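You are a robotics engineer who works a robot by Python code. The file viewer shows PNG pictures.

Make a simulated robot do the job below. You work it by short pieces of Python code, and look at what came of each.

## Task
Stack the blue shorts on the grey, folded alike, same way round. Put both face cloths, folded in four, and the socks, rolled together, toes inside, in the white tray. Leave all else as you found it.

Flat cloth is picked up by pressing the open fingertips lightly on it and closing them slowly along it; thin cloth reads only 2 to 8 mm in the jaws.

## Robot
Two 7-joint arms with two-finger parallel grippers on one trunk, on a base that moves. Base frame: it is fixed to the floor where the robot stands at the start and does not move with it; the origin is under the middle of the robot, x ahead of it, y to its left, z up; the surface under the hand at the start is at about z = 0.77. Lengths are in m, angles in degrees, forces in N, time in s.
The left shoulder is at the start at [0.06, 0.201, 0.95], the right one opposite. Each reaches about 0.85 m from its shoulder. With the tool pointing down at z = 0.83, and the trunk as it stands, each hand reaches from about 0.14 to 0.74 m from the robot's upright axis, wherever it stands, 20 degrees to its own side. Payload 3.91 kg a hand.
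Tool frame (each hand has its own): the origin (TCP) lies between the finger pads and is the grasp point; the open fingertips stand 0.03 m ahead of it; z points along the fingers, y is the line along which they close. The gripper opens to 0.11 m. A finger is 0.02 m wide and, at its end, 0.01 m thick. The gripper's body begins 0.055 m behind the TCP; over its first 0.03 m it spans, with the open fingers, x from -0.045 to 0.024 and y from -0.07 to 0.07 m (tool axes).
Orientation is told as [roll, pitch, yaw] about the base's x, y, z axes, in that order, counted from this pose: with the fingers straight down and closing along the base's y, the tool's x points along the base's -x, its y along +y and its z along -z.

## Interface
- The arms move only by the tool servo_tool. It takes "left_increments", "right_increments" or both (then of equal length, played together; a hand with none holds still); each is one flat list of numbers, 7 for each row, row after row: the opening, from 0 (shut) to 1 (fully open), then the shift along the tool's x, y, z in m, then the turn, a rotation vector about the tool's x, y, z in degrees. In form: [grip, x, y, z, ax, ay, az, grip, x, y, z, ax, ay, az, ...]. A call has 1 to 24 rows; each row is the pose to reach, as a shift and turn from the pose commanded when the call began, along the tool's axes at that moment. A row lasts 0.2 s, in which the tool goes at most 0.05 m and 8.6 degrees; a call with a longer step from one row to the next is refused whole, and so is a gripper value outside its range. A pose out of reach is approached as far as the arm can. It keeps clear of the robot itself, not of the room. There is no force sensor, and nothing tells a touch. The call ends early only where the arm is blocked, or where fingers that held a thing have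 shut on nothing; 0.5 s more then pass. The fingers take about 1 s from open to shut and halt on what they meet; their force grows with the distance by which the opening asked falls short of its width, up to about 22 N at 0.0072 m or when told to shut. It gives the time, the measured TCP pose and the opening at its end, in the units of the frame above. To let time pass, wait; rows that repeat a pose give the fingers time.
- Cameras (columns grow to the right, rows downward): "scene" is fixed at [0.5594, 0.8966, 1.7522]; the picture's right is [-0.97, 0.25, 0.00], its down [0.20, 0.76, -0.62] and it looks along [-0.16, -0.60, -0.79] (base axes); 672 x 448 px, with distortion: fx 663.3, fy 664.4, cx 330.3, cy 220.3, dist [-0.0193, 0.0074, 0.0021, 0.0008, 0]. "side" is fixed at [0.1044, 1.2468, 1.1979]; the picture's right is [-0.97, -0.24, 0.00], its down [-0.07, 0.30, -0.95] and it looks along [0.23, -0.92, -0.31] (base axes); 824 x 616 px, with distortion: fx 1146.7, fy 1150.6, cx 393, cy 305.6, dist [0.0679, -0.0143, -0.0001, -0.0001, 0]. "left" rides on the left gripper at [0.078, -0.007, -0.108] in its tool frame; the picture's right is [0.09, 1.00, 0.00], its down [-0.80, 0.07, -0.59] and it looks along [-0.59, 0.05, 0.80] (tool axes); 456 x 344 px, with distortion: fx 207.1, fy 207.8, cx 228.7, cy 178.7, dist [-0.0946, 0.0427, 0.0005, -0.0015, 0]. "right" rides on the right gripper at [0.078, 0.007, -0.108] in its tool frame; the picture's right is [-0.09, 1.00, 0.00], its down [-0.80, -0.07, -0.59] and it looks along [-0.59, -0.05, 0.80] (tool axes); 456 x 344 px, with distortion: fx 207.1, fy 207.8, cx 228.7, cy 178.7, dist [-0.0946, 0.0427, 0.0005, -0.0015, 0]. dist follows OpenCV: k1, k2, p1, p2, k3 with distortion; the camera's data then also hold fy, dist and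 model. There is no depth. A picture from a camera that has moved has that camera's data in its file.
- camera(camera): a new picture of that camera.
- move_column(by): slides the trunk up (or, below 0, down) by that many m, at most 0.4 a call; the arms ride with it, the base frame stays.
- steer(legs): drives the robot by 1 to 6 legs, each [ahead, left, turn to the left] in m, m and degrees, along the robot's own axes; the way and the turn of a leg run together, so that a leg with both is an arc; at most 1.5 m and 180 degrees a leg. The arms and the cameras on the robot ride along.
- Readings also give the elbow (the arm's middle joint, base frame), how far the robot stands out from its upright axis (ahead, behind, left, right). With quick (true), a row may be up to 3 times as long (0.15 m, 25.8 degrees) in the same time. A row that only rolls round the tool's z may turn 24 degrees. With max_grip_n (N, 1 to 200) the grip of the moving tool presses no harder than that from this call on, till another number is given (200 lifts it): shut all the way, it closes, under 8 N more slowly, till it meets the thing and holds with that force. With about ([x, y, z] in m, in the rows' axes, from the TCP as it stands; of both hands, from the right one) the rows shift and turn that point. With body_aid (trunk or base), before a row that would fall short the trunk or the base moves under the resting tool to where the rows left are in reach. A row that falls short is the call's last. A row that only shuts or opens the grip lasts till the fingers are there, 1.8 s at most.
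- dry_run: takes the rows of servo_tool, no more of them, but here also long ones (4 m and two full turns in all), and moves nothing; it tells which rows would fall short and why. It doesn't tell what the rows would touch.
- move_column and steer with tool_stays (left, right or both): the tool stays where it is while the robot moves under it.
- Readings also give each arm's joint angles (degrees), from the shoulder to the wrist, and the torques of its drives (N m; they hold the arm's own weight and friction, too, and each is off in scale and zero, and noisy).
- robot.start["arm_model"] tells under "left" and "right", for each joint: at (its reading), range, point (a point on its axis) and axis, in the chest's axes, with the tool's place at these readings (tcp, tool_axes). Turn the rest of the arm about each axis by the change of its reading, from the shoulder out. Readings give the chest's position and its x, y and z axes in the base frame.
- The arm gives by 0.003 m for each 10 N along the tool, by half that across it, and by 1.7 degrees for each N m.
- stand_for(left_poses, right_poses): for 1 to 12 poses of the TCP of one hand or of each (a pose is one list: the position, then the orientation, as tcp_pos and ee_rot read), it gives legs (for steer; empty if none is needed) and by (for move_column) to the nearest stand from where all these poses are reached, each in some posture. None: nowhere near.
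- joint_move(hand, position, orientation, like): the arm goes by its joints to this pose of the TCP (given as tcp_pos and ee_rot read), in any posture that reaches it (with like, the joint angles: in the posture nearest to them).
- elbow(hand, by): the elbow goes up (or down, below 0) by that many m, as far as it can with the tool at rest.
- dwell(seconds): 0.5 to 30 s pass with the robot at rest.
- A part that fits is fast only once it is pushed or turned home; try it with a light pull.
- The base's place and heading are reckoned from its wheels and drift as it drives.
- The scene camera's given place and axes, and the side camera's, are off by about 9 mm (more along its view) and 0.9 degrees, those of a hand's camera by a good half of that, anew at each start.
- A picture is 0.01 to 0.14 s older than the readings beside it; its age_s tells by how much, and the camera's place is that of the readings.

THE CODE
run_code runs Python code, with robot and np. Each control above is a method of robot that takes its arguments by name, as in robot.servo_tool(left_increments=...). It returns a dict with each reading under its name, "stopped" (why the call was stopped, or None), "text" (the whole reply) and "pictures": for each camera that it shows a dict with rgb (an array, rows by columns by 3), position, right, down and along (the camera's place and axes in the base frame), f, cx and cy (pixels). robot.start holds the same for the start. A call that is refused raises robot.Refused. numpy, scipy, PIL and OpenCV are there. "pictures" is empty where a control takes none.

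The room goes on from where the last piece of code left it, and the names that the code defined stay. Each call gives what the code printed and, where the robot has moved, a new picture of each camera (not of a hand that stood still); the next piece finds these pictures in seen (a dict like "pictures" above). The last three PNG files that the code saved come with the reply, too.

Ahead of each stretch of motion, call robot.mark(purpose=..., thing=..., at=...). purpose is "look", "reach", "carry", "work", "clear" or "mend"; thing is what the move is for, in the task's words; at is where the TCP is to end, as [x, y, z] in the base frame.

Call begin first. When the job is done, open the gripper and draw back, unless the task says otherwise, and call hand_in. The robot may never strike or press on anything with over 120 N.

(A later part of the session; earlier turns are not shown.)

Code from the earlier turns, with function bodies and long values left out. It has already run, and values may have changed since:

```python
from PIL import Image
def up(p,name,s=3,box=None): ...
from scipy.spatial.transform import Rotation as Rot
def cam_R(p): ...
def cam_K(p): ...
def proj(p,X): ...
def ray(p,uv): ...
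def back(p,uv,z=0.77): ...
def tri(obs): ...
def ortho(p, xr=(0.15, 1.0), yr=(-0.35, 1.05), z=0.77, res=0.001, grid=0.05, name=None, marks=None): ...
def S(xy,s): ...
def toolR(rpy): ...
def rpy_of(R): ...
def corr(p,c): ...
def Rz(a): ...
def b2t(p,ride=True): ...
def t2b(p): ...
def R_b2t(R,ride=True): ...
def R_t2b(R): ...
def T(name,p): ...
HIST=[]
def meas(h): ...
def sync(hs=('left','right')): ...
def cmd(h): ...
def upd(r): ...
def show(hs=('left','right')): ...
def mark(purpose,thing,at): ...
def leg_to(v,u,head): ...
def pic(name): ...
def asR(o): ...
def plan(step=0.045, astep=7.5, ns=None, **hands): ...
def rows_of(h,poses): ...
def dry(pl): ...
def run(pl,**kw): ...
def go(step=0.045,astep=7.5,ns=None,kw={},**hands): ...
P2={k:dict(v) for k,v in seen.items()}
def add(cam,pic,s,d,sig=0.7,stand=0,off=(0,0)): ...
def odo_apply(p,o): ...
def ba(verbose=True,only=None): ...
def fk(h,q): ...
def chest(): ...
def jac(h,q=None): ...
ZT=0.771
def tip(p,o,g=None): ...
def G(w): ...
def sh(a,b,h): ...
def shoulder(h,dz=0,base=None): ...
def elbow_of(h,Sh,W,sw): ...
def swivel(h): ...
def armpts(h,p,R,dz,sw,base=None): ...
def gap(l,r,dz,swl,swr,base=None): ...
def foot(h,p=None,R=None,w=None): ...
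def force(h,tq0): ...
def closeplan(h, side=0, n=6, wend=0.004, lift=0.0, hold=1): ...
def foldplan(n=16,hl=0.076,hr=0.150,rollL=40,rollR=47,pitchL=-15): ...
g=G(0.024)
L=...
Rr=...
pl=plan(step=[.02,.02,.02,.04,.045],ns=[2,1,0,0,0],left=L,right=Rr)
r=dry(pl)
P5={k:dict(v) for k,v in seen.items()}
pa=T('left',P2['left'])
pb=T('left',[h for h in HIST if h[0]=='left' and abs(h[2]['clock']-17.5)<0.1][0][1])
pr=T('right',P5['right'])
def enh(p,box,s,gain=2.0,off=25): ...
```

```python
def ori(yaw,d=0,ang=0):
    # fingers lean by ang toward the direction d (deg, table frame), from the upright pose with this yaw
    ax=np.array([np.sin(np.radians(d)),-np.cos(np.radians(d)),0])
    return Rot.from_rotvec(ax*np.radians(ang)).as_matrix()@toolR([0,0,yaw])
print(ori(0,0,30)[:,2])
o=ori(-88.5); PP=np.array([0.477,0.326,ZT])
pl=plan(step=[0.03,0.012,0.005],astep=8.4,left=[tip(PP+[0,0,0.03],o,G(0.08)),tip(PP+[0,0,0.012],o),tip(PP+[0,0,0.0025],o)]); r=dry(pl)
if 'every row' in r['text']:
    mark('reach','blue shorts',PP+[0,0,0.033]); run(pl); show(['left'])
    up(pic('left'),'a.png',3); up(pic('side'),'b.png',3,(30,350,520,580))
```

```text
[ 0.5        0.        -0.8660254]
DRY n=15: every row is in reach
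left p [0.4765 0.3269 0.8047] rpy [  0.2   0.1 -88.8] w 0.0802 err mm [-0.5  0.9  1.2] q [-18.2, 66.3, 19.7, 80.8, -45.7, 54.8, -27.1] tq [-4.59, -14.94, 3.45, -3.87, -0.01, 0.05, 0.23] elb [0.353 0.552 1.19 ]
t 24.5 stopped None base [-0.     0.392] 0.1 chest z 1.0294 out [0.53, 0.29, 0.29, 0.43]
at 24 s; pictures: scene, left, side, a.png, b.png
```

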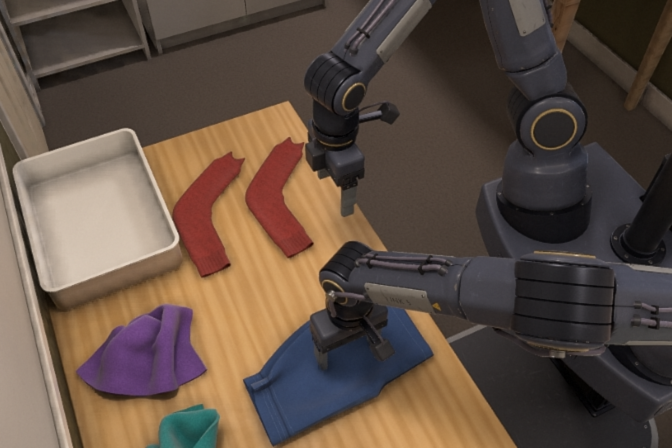

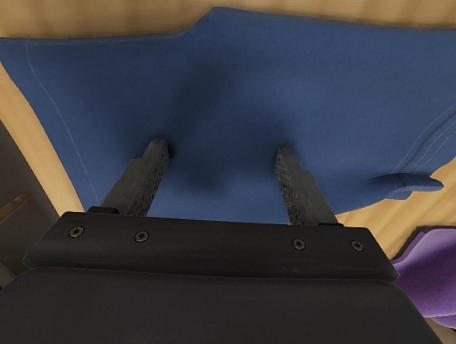

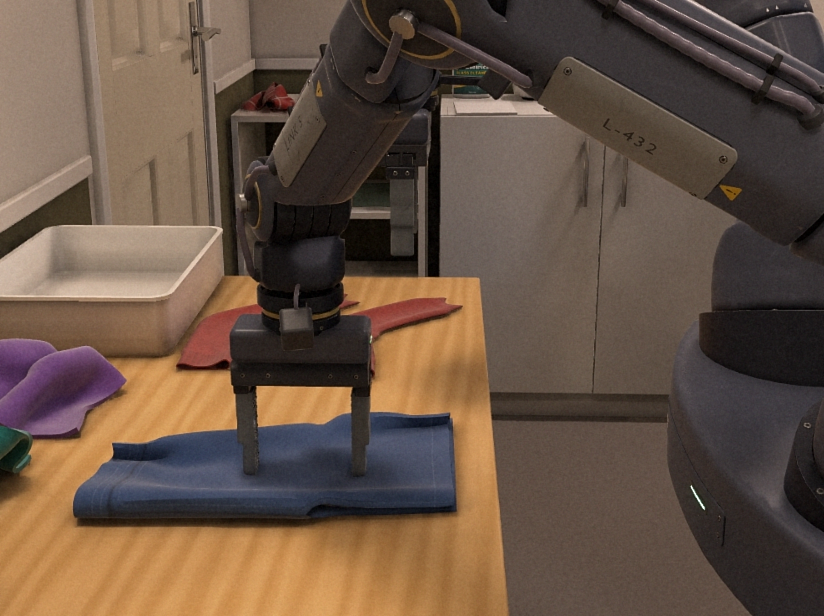

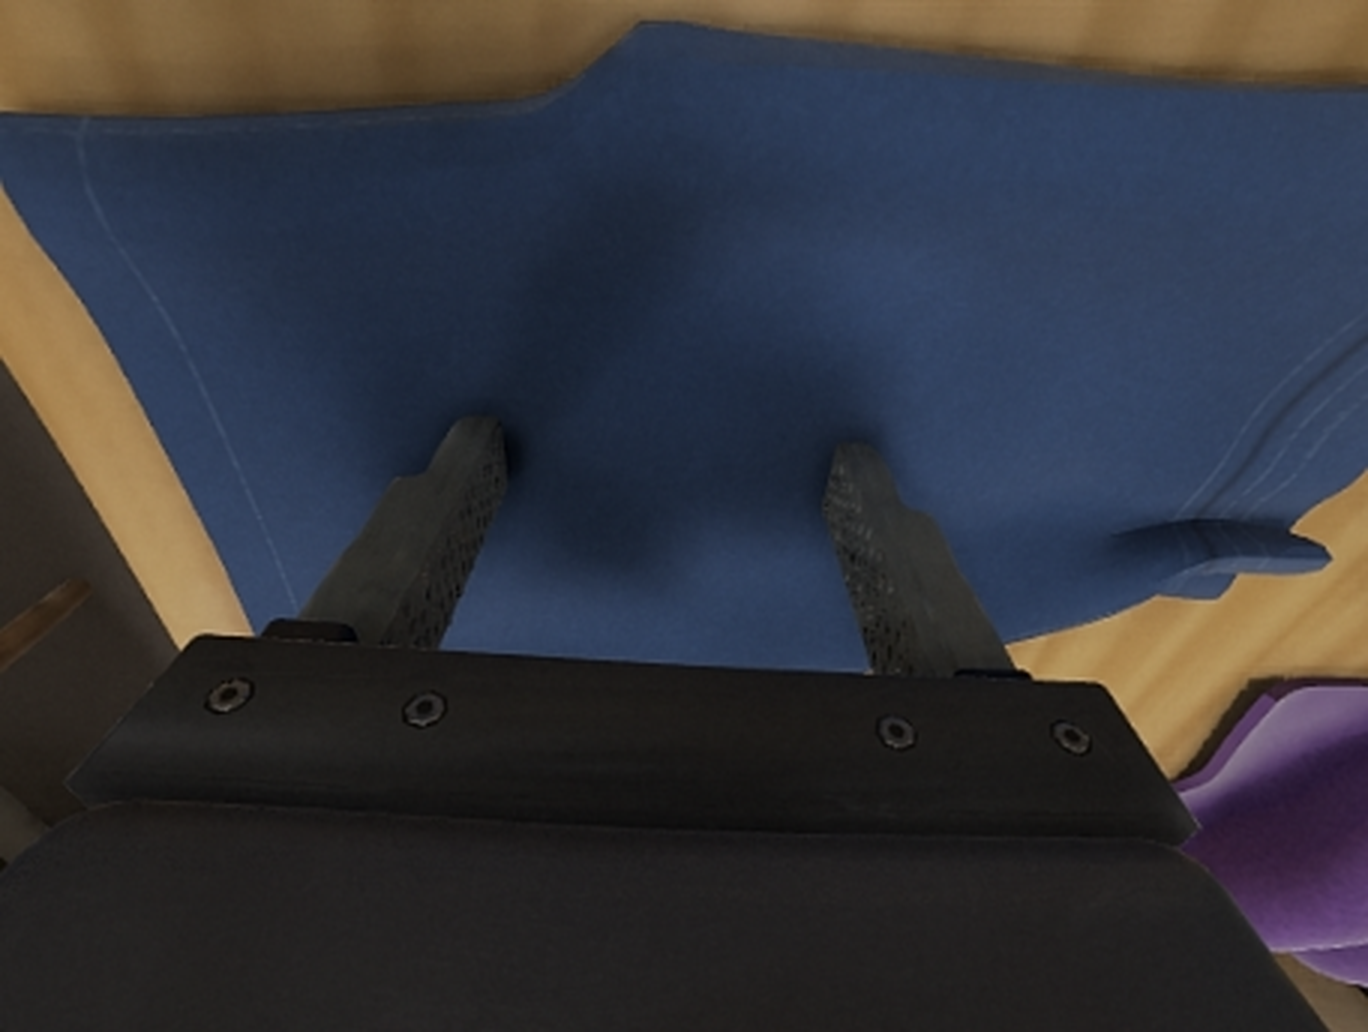

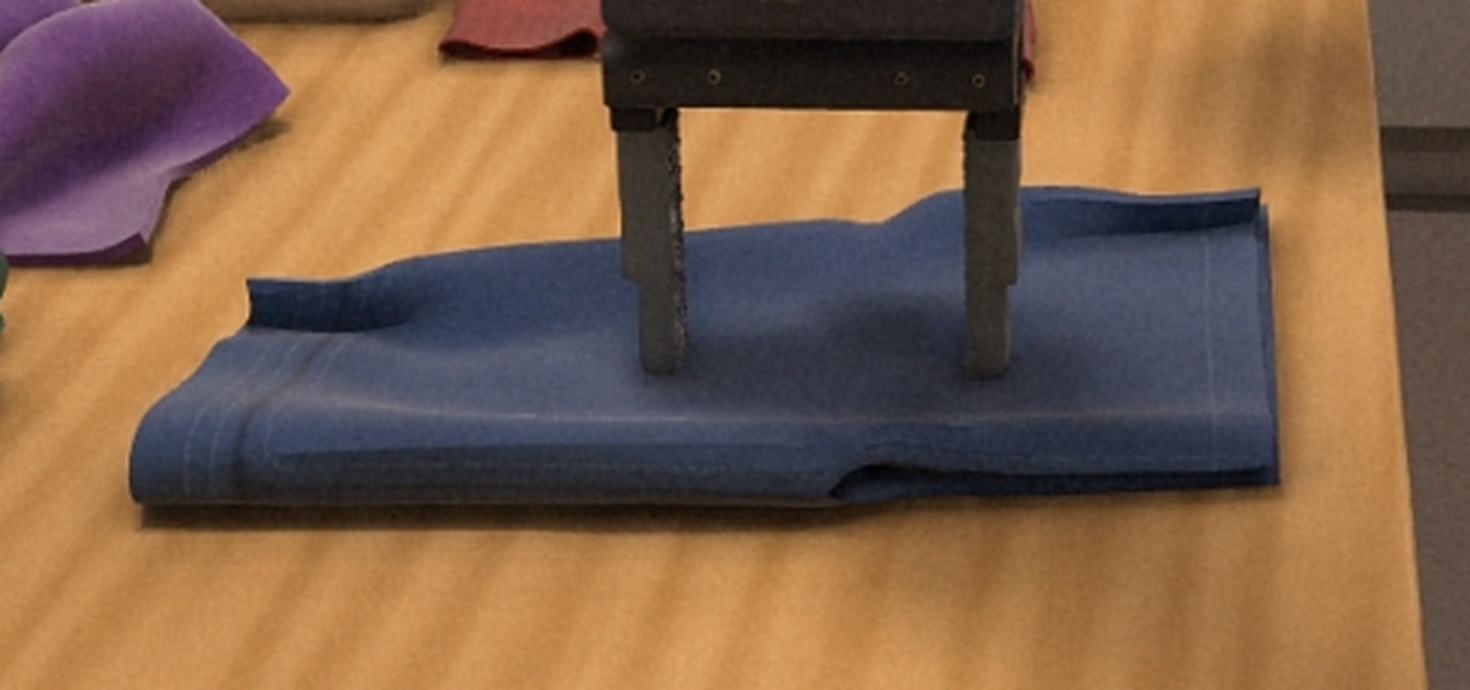

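```python
mark('work','blue shorts',PP+[0,0,0.032])
go(ns=[4],left=[tip(PP+[0,0,0.002],o,G(0.05))]); show(['left'])
up(pic('left'),'a.png',3); up(pic('side'),'b.png',3,(30,350,520,580))
```

```text
left p [0.4769 0.3269 0.8047] rpy [  0.2  -0.1 -88.9] w 0.0485 err mm [-0.1  0.9  1.7] q [-18.1, 66.3, 19.8, 80.8, -45.7, 54.8, -27.3] tq [-4.38, -14.67, 3.15, -3.28, 0.02, 0.07, 0.3] elb [0.353 0.552 1.19 ]
t 26.4 stopped None base [-0.     0.392] 0.1 chest z 1.0293 out [0.54, 0.29, 0.29, 0.43]
at 27 s; pictures: scene, left, side, a.png, b.png
```

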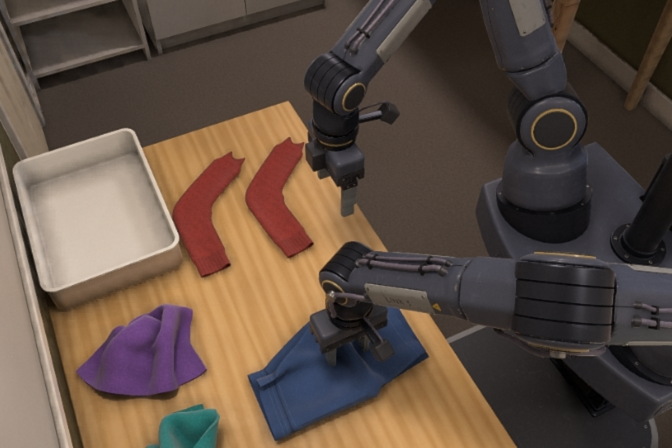

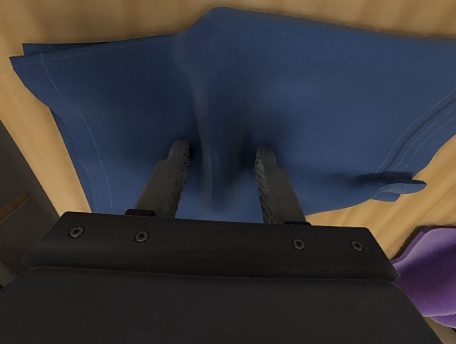

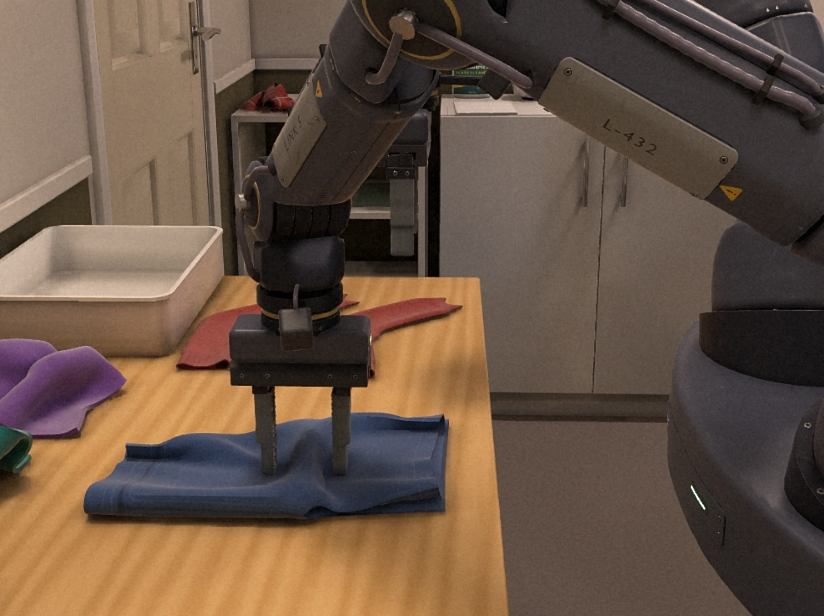

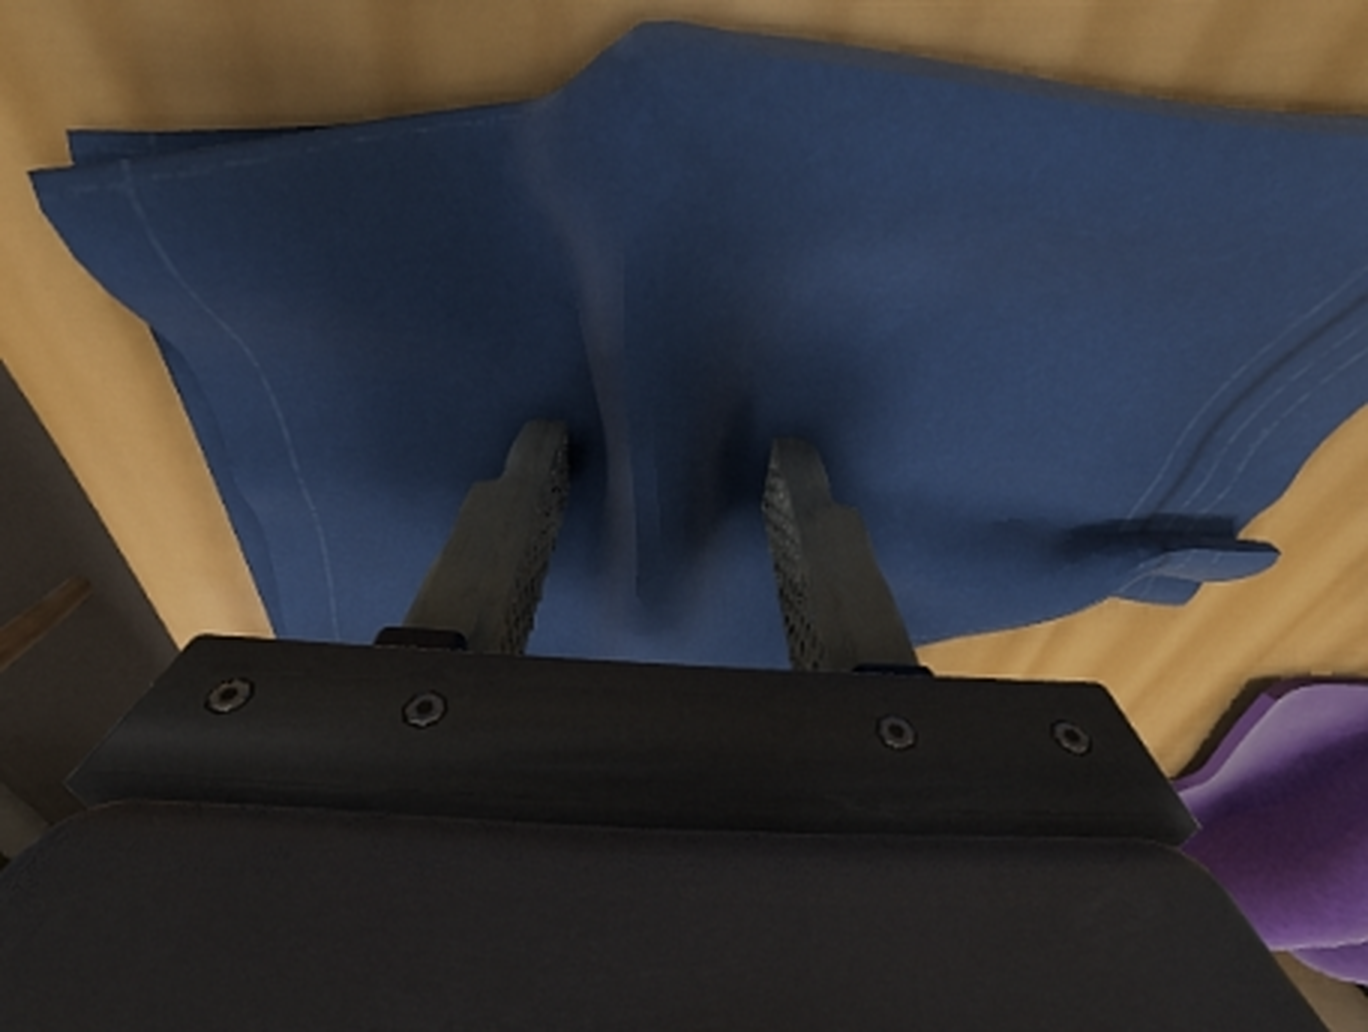

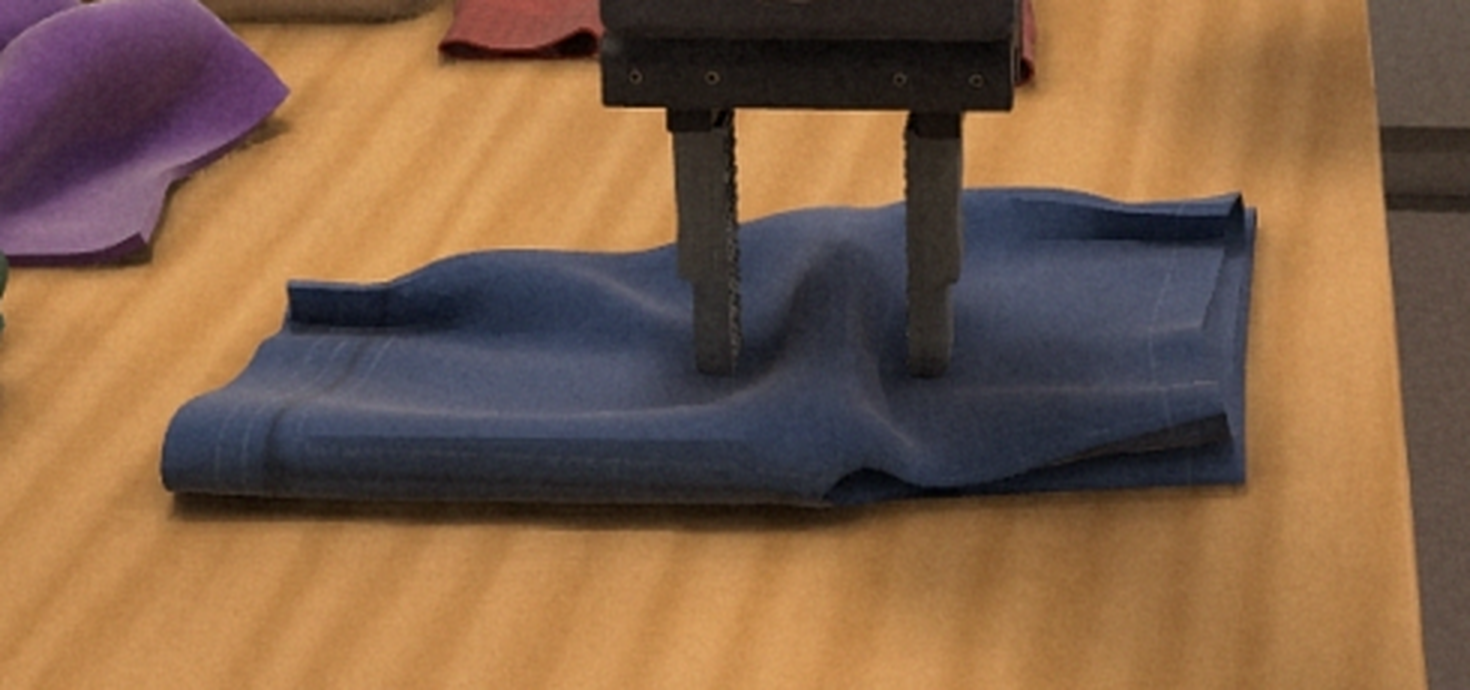

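```python
run({'left':closeplan('left',0,n=6)}); show(['left'])
up(pic('left'),'a.png',3); up(pic('side'),'b.png',3,(30,350,520,580))
```

```text
left p [0.4772 0.3268 0.8056] rpy [  0.5  -0.1 -88.8] w 0.0101 err mm [0.2 0.8 2.6] q [-18.3, 66.1, 19.6, 81.0, -45.8, 54.4, -27.0] tq [-4.86, -12.74, 3.49, -2.78, 0.38, 0.15, 0.24] elb [0.352 0.552 1.191]
t 29.7 stopped None base [-0.     0.392] 0.1 chest z 1.0293 out [0.54, 0.29, 0.29, 0.42]
at 30 s; pictures: scene, left, side, a.png, b.png
```

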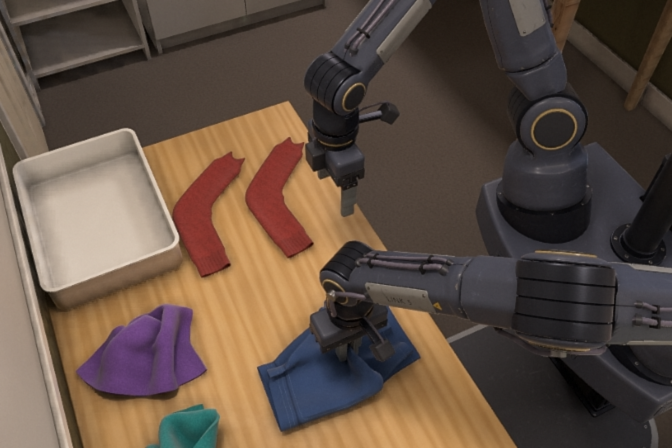

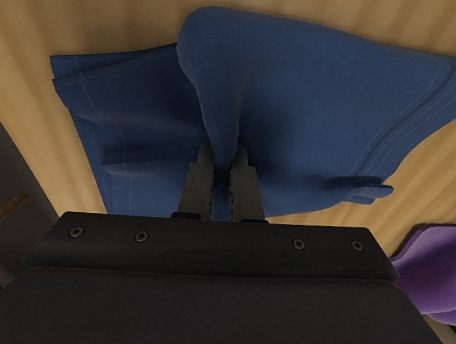

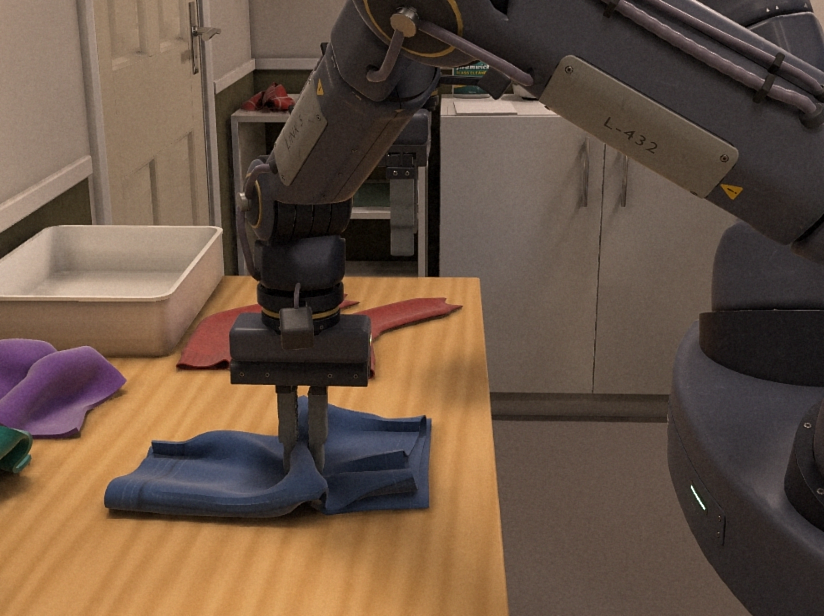

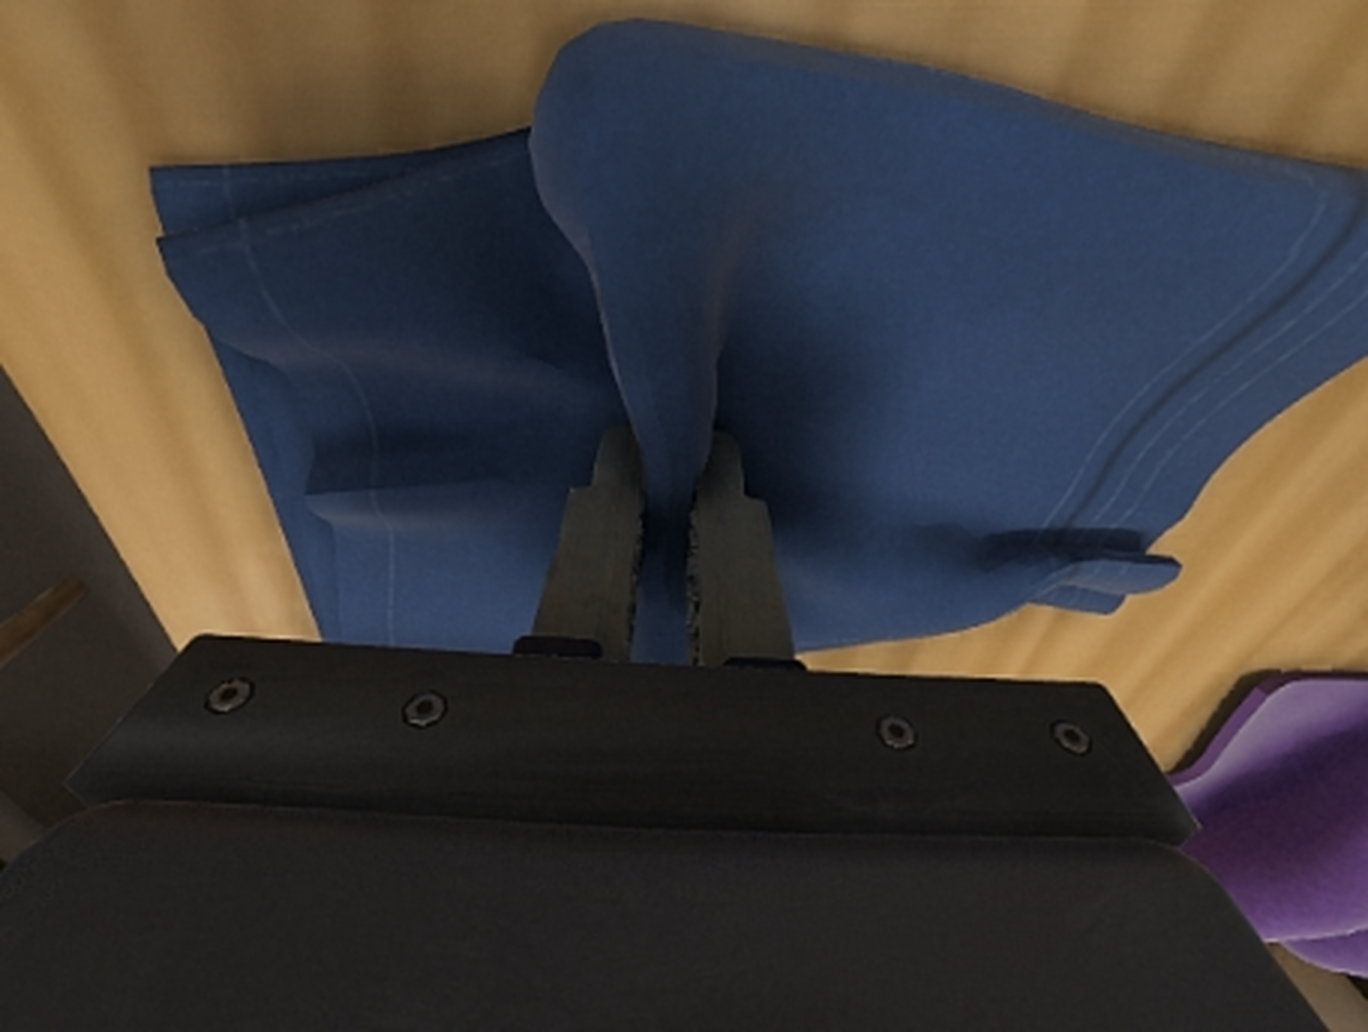

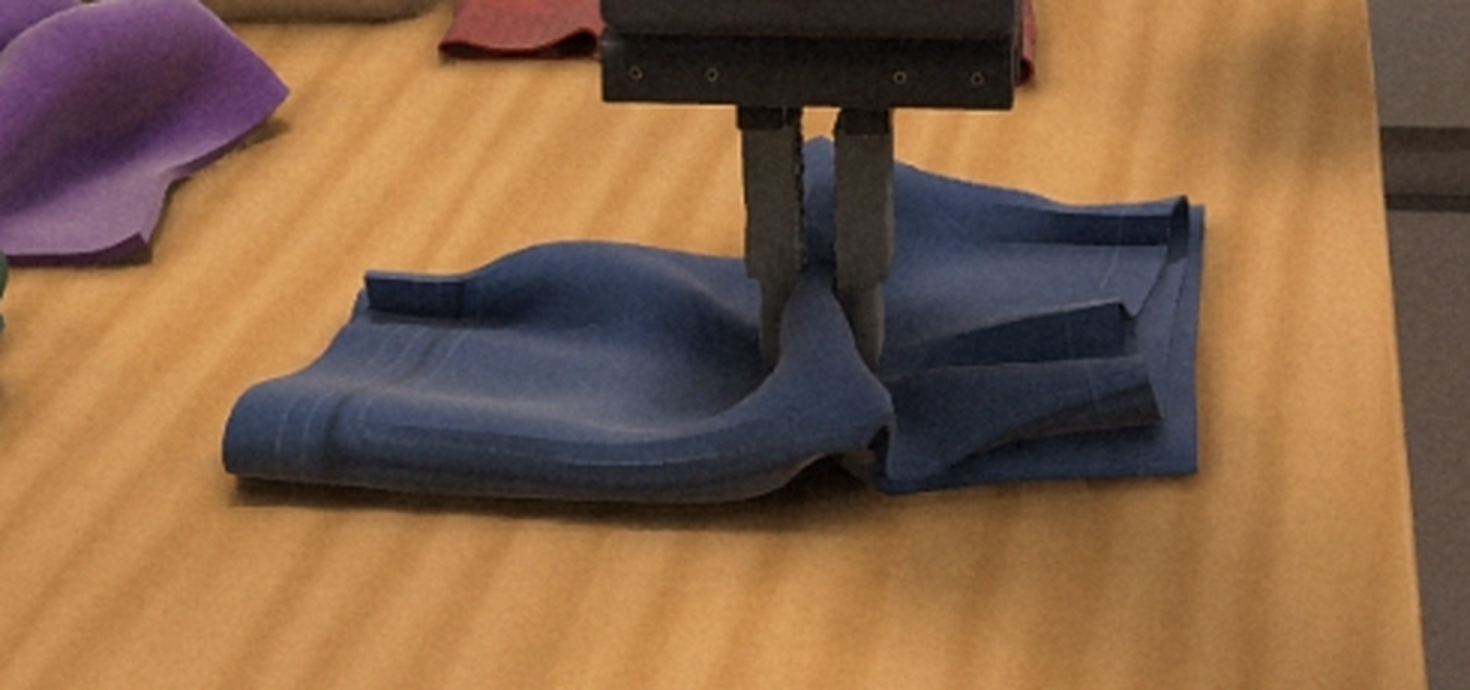

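```python
mark('carry','blue shorts',[0.49,0.36,1.0])
go(step=[0.02,0.035],left=[tip(PP+[0,0,0.08],o),tip(PP+[0.005,0.03,0.2],o)]); show(['left'])
up(pic('left'),'a.png',3); up(pic('side'),'b.png',3,(30,220,520,580))
```

```text
left p [0.4812 0.3573 1.0011] rpy [  0.3   0.  -88.9] w 0.0097 err mm [-0.8  1.3  0.1] q [-18.1, 47.3, 27.6, 75.6, -36.2, 77.8, -35.8] tq [-5.19, -14.87, 4.31, -6.18, 0.14, 0.21, 0.18] elb [0.294 0.602 1.272]
t 31.8 stopped None base [-0.     0.392] 0.1 chest z 1.0296 out [0.54, 0.29, 0.29, 0.43]
at 32 s; pictures: scene, left, side, a.png, b.png
```

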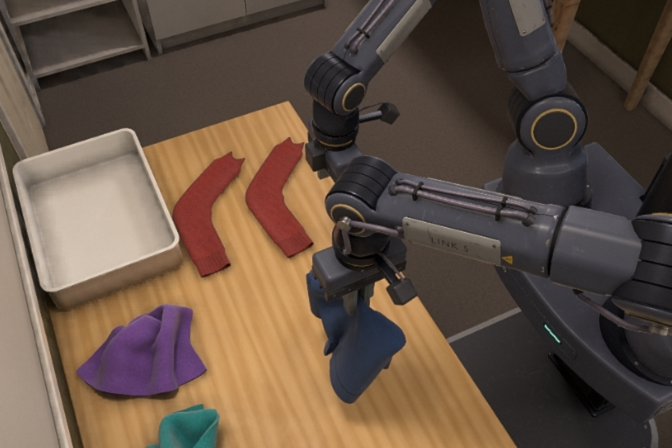

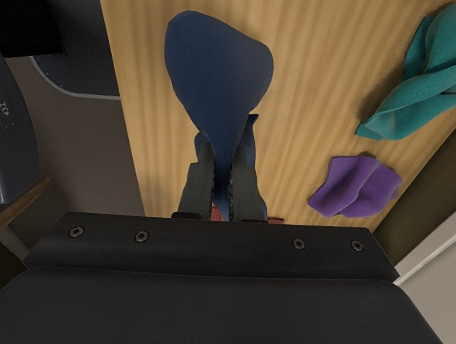

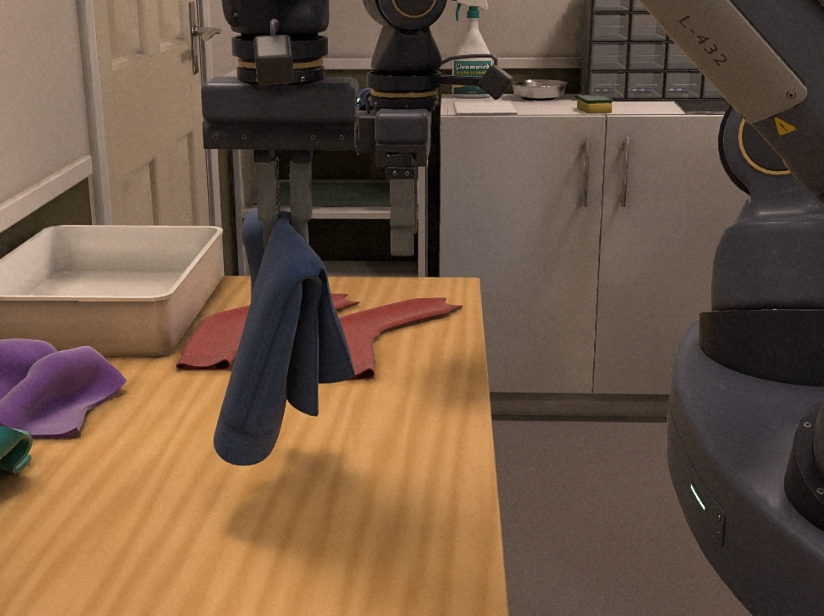

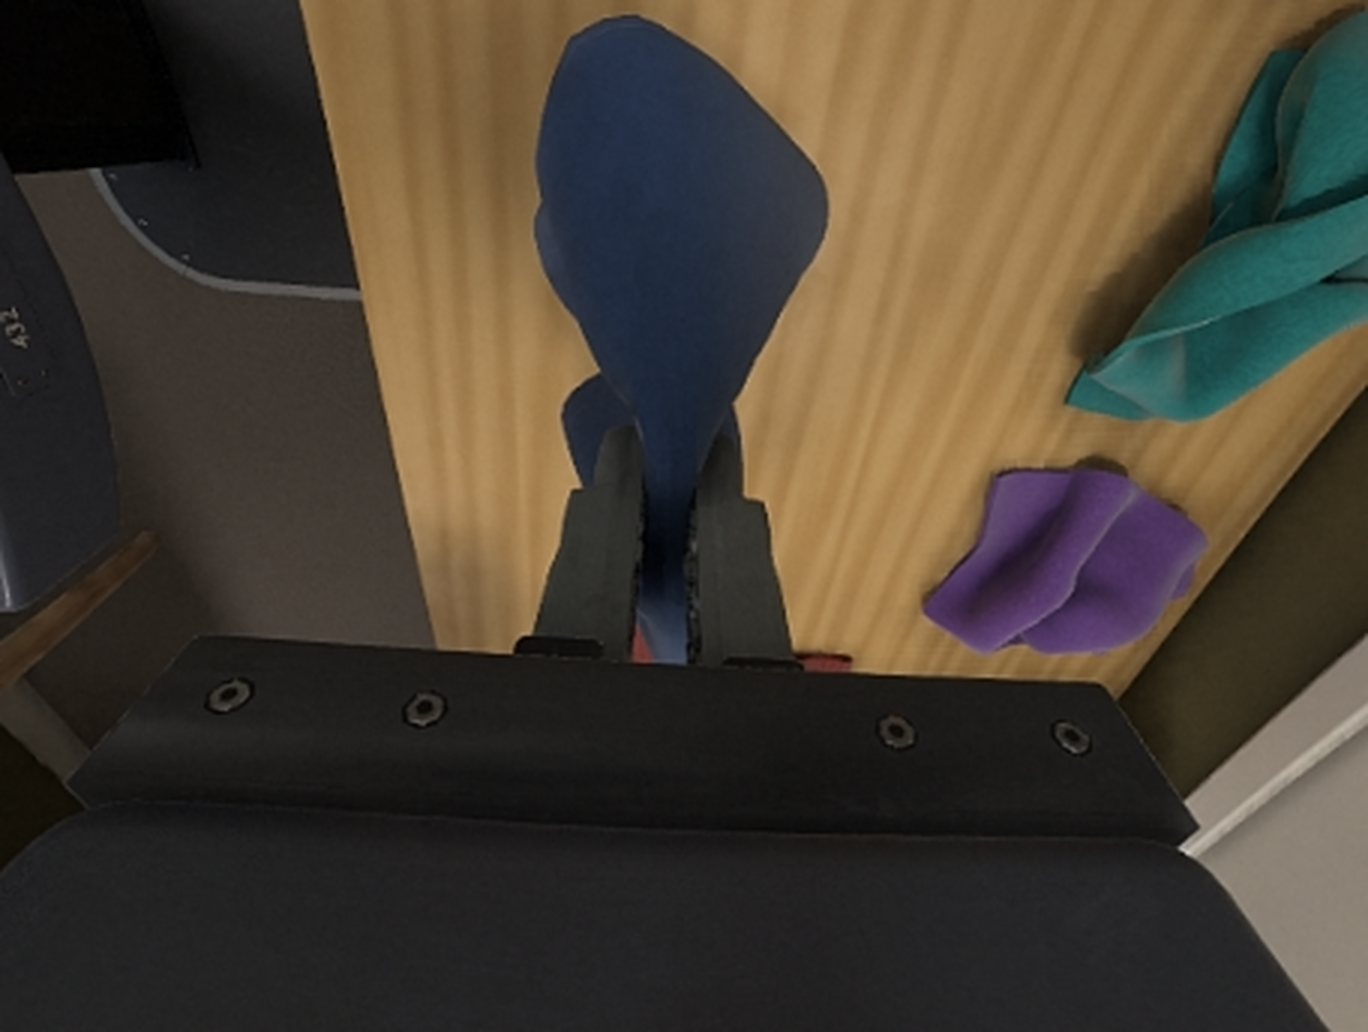

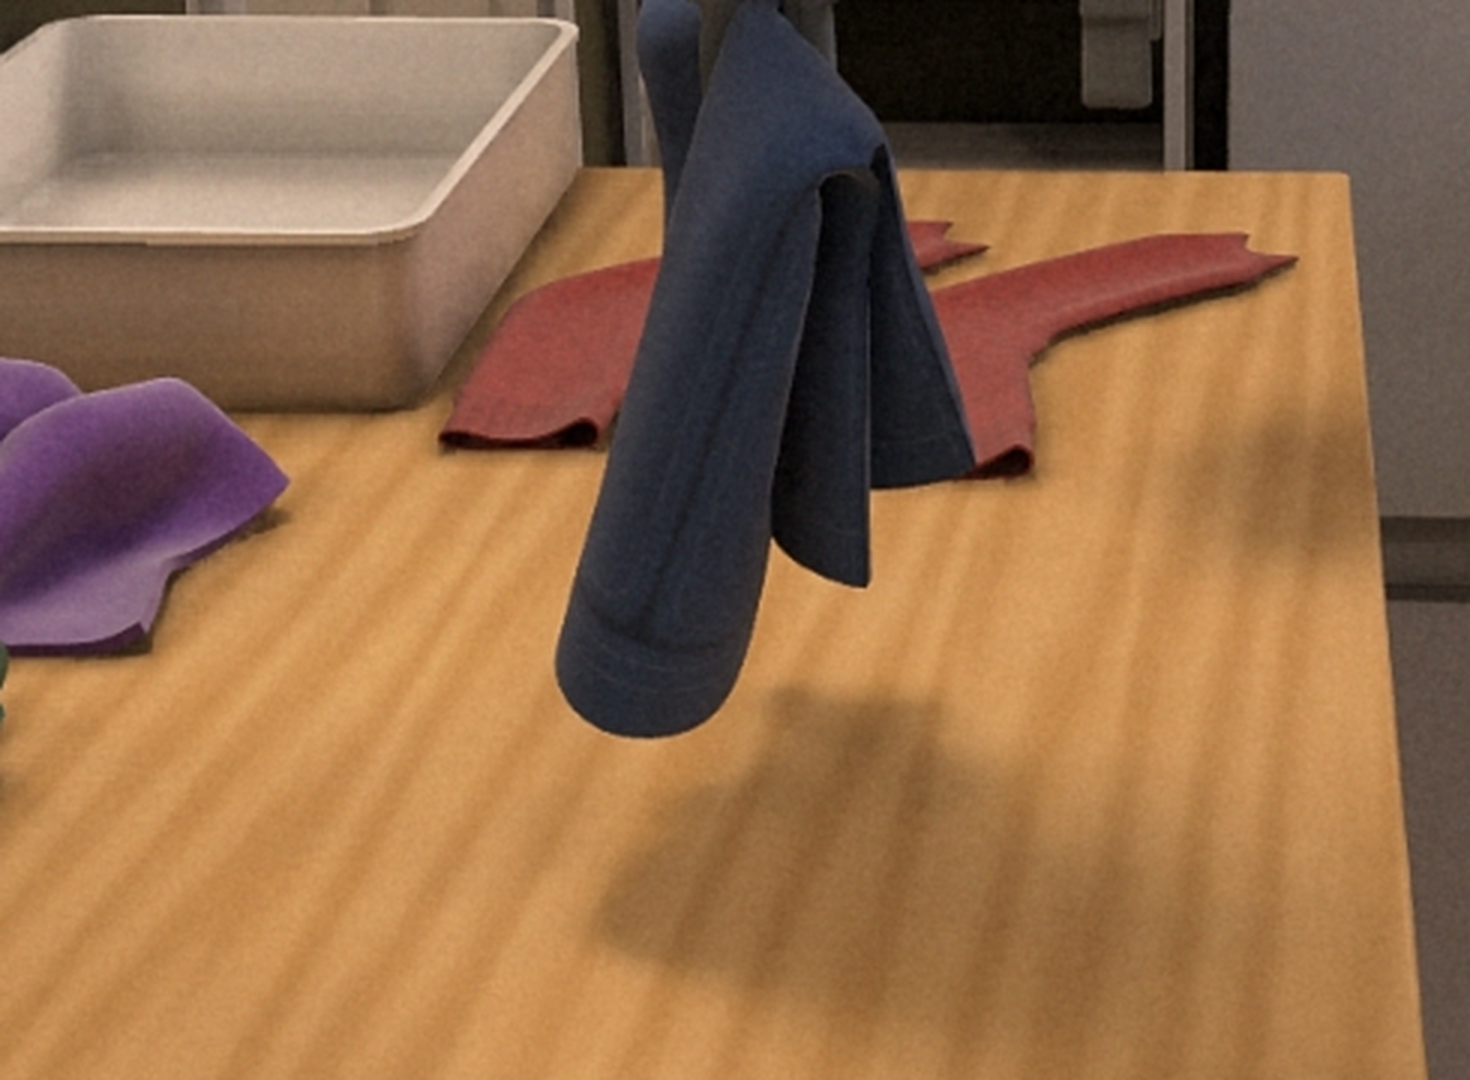

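```python
o55=ori(-88.5,1.5,55)
pl=plan(step=0.035,astep=6,left=[tip([0.62,0.52,0.99],ori(-88.5,1.5,28)),tip([0.72,0.595,0.975],ori(-88.5,1.5,48)),tip([0.77,0.606,0.94],o55)]); r=dry(pl)
if 'every row' in r['text']:
    mark('carry','blue shorts',[0.70,0.606,0.835]); run(pl); show(['left'])
    up(pic('left'),'a.png',3); up(pic('right'),'b.png',6,(330,150,456,320))
```

```text
DRY n=12: every row is in reach
left p [0.7456 0.6061 0.958 ] rpy [ 55.1  -0.1 -88.8] w 0.009 err mm [0.2 0.8 0.8] q [-1.5, 49.5, -0.6, 74.1, -92.4, 12.8, -12.6] tq [-6.46, -17.73, 2.98, -7.0, -0.11, -0.16, 0.14] elb [0.315 0.665 1.238]
t 37.9 stopped None base [-0.     0.392] 0.1 chest z 1.029 out [0.78, 0.29, 0.34, 0.42]
at 38 s; pictures: scene, left, side, a.png, b.png
```

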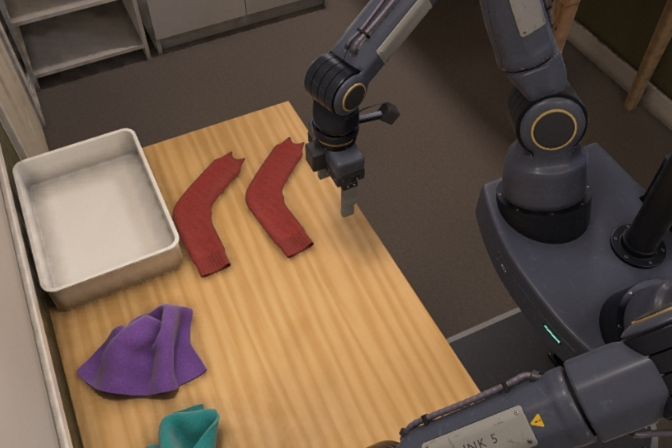

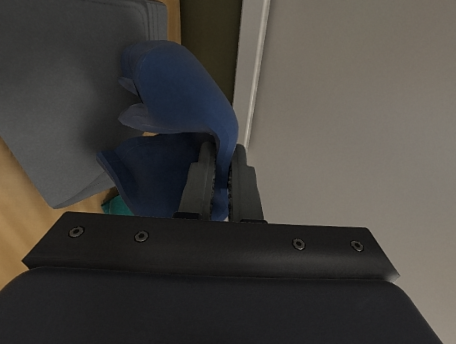

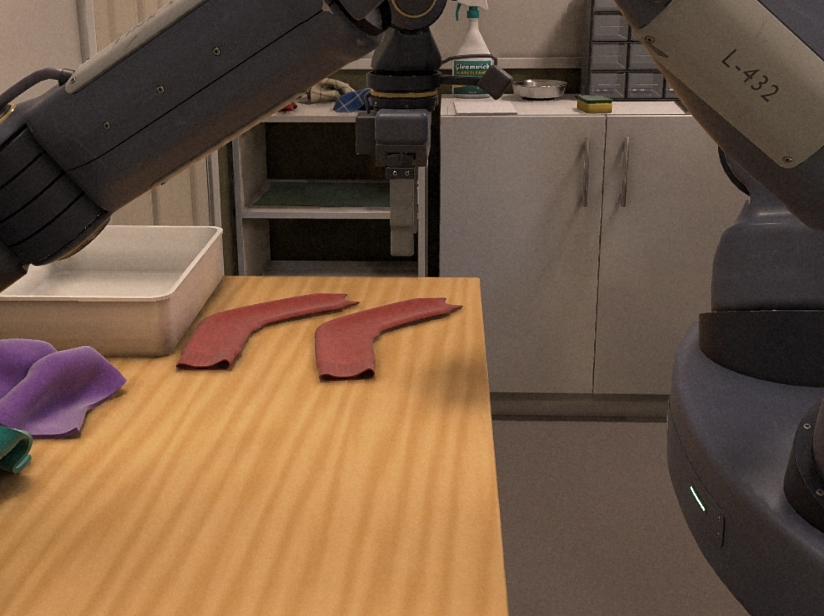

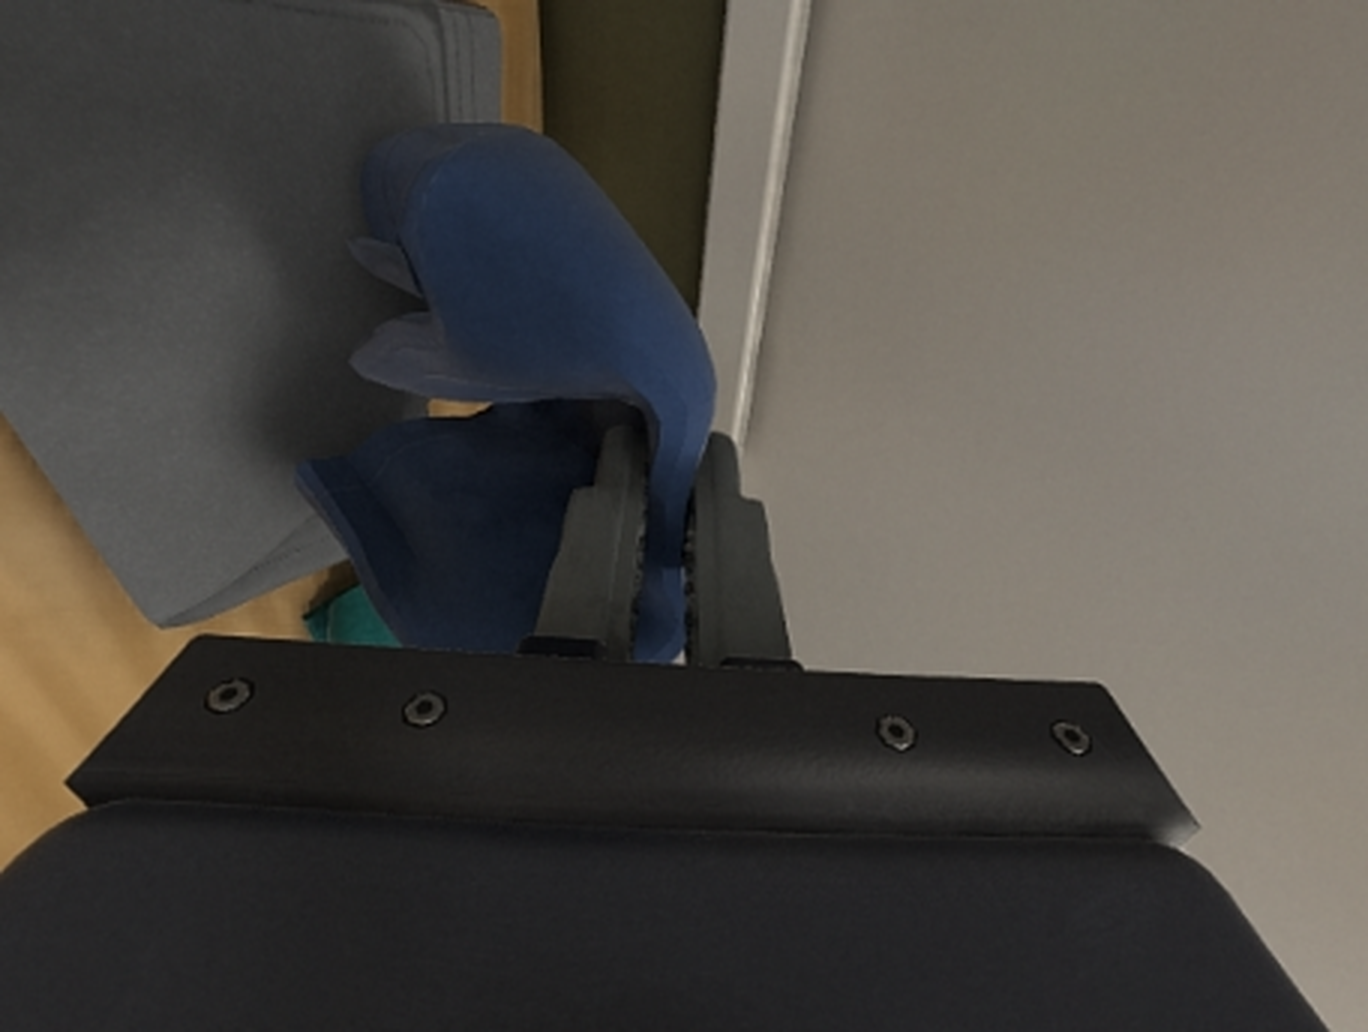

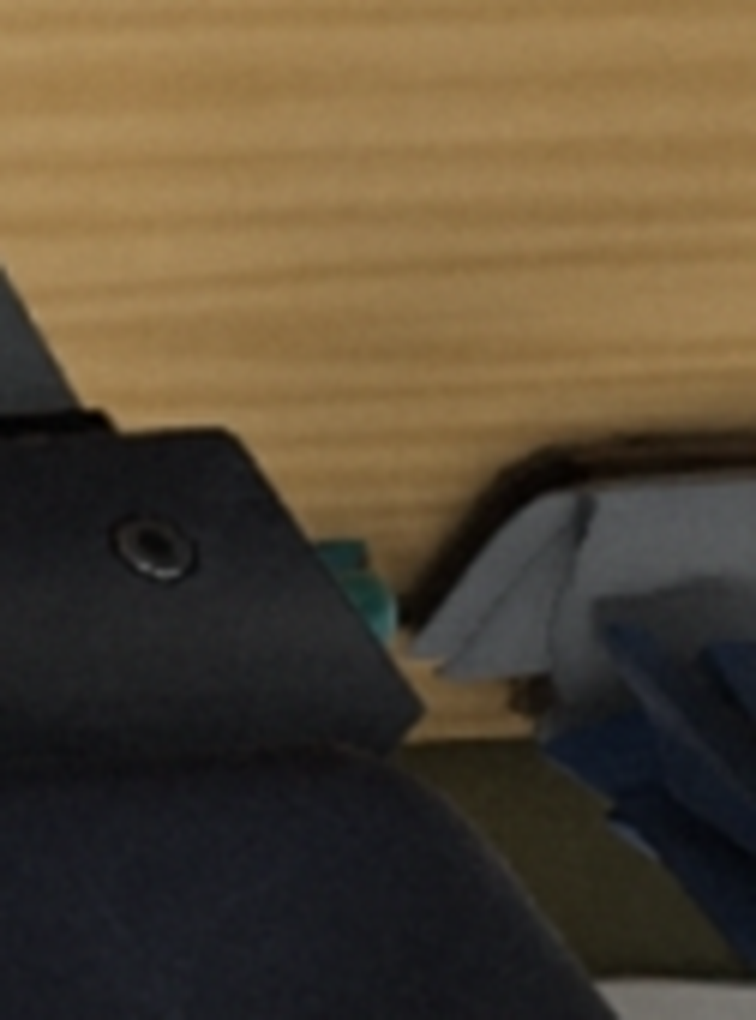

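```python
pL=T('left',HIST[-2][1]); pR=T('right',HIST[-1][1])
def C6(x,y): return (330+(x+.5)/6-.5,150+(y+.5)/6-.5)
for nm,a,b in [('hem out',(298,465),(608,622)),('x',(350,362),(703,648)),('y',(347,242),(703,648)),('z',(362,185),(703,648)),('w',(490,410),(548,742))]:
    print(nm,tri([(pL,S(a,3)),(pR,C6(*b))]))
print(back(pL,[S((362,185),3),S((347,242),3),S((350,362),3)],0.80).round(3))
print('grey waist',back(pL,[S((498,15),3),S((497,120),3)],0.794).round(3),'fold right',back(pL,[S((160,627),3)],0.788).round(3),'table back',back(pL,[S((540,50),3)],ZT).round(3))
print(pL['position'])
enh(pR,(356,180,456,344),6,2.0,0).save('a.png'); enh(pL,(60,20,270,230),5,2.2,0).save('b.png')
```

```text
hem out (array([0.74748759, 0.55618407, 0.79510933]), [0.004765540180295236, 0.004765540180295394])
x (array([0.76772947, 0.59400011, 0.79967874]), [0.0006337130698899841, 0.0006337130698901955])
y (array([0.79184643, 0.62638389, 0.78004902]), [0.005394073531414826, 0.0053940735314147665])
z (array([0.80759268, 0.64337339, 0.77049374]), [0.005874762821550555, 0.005874762821550459])
w (array([0.82295403, 0.55996065, 0.80637107]), [0.001104576153256279, 0.0011045761532562277])
[[0.784 0.65  0.8  ]
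 [0.775 0.634 0.8  ]
 [0.768 0.594 0.8  ]]
grey waist [[0.851 0.703 0.794]
 [0.848 0.67  0.794]] fold right [[0.685 0.515 0.788]] table back [[0.894 0.697 0.771]]
[0.65707371 0.68033639 1.01581847]
at 38 s; pictures: a.png, b.png
```

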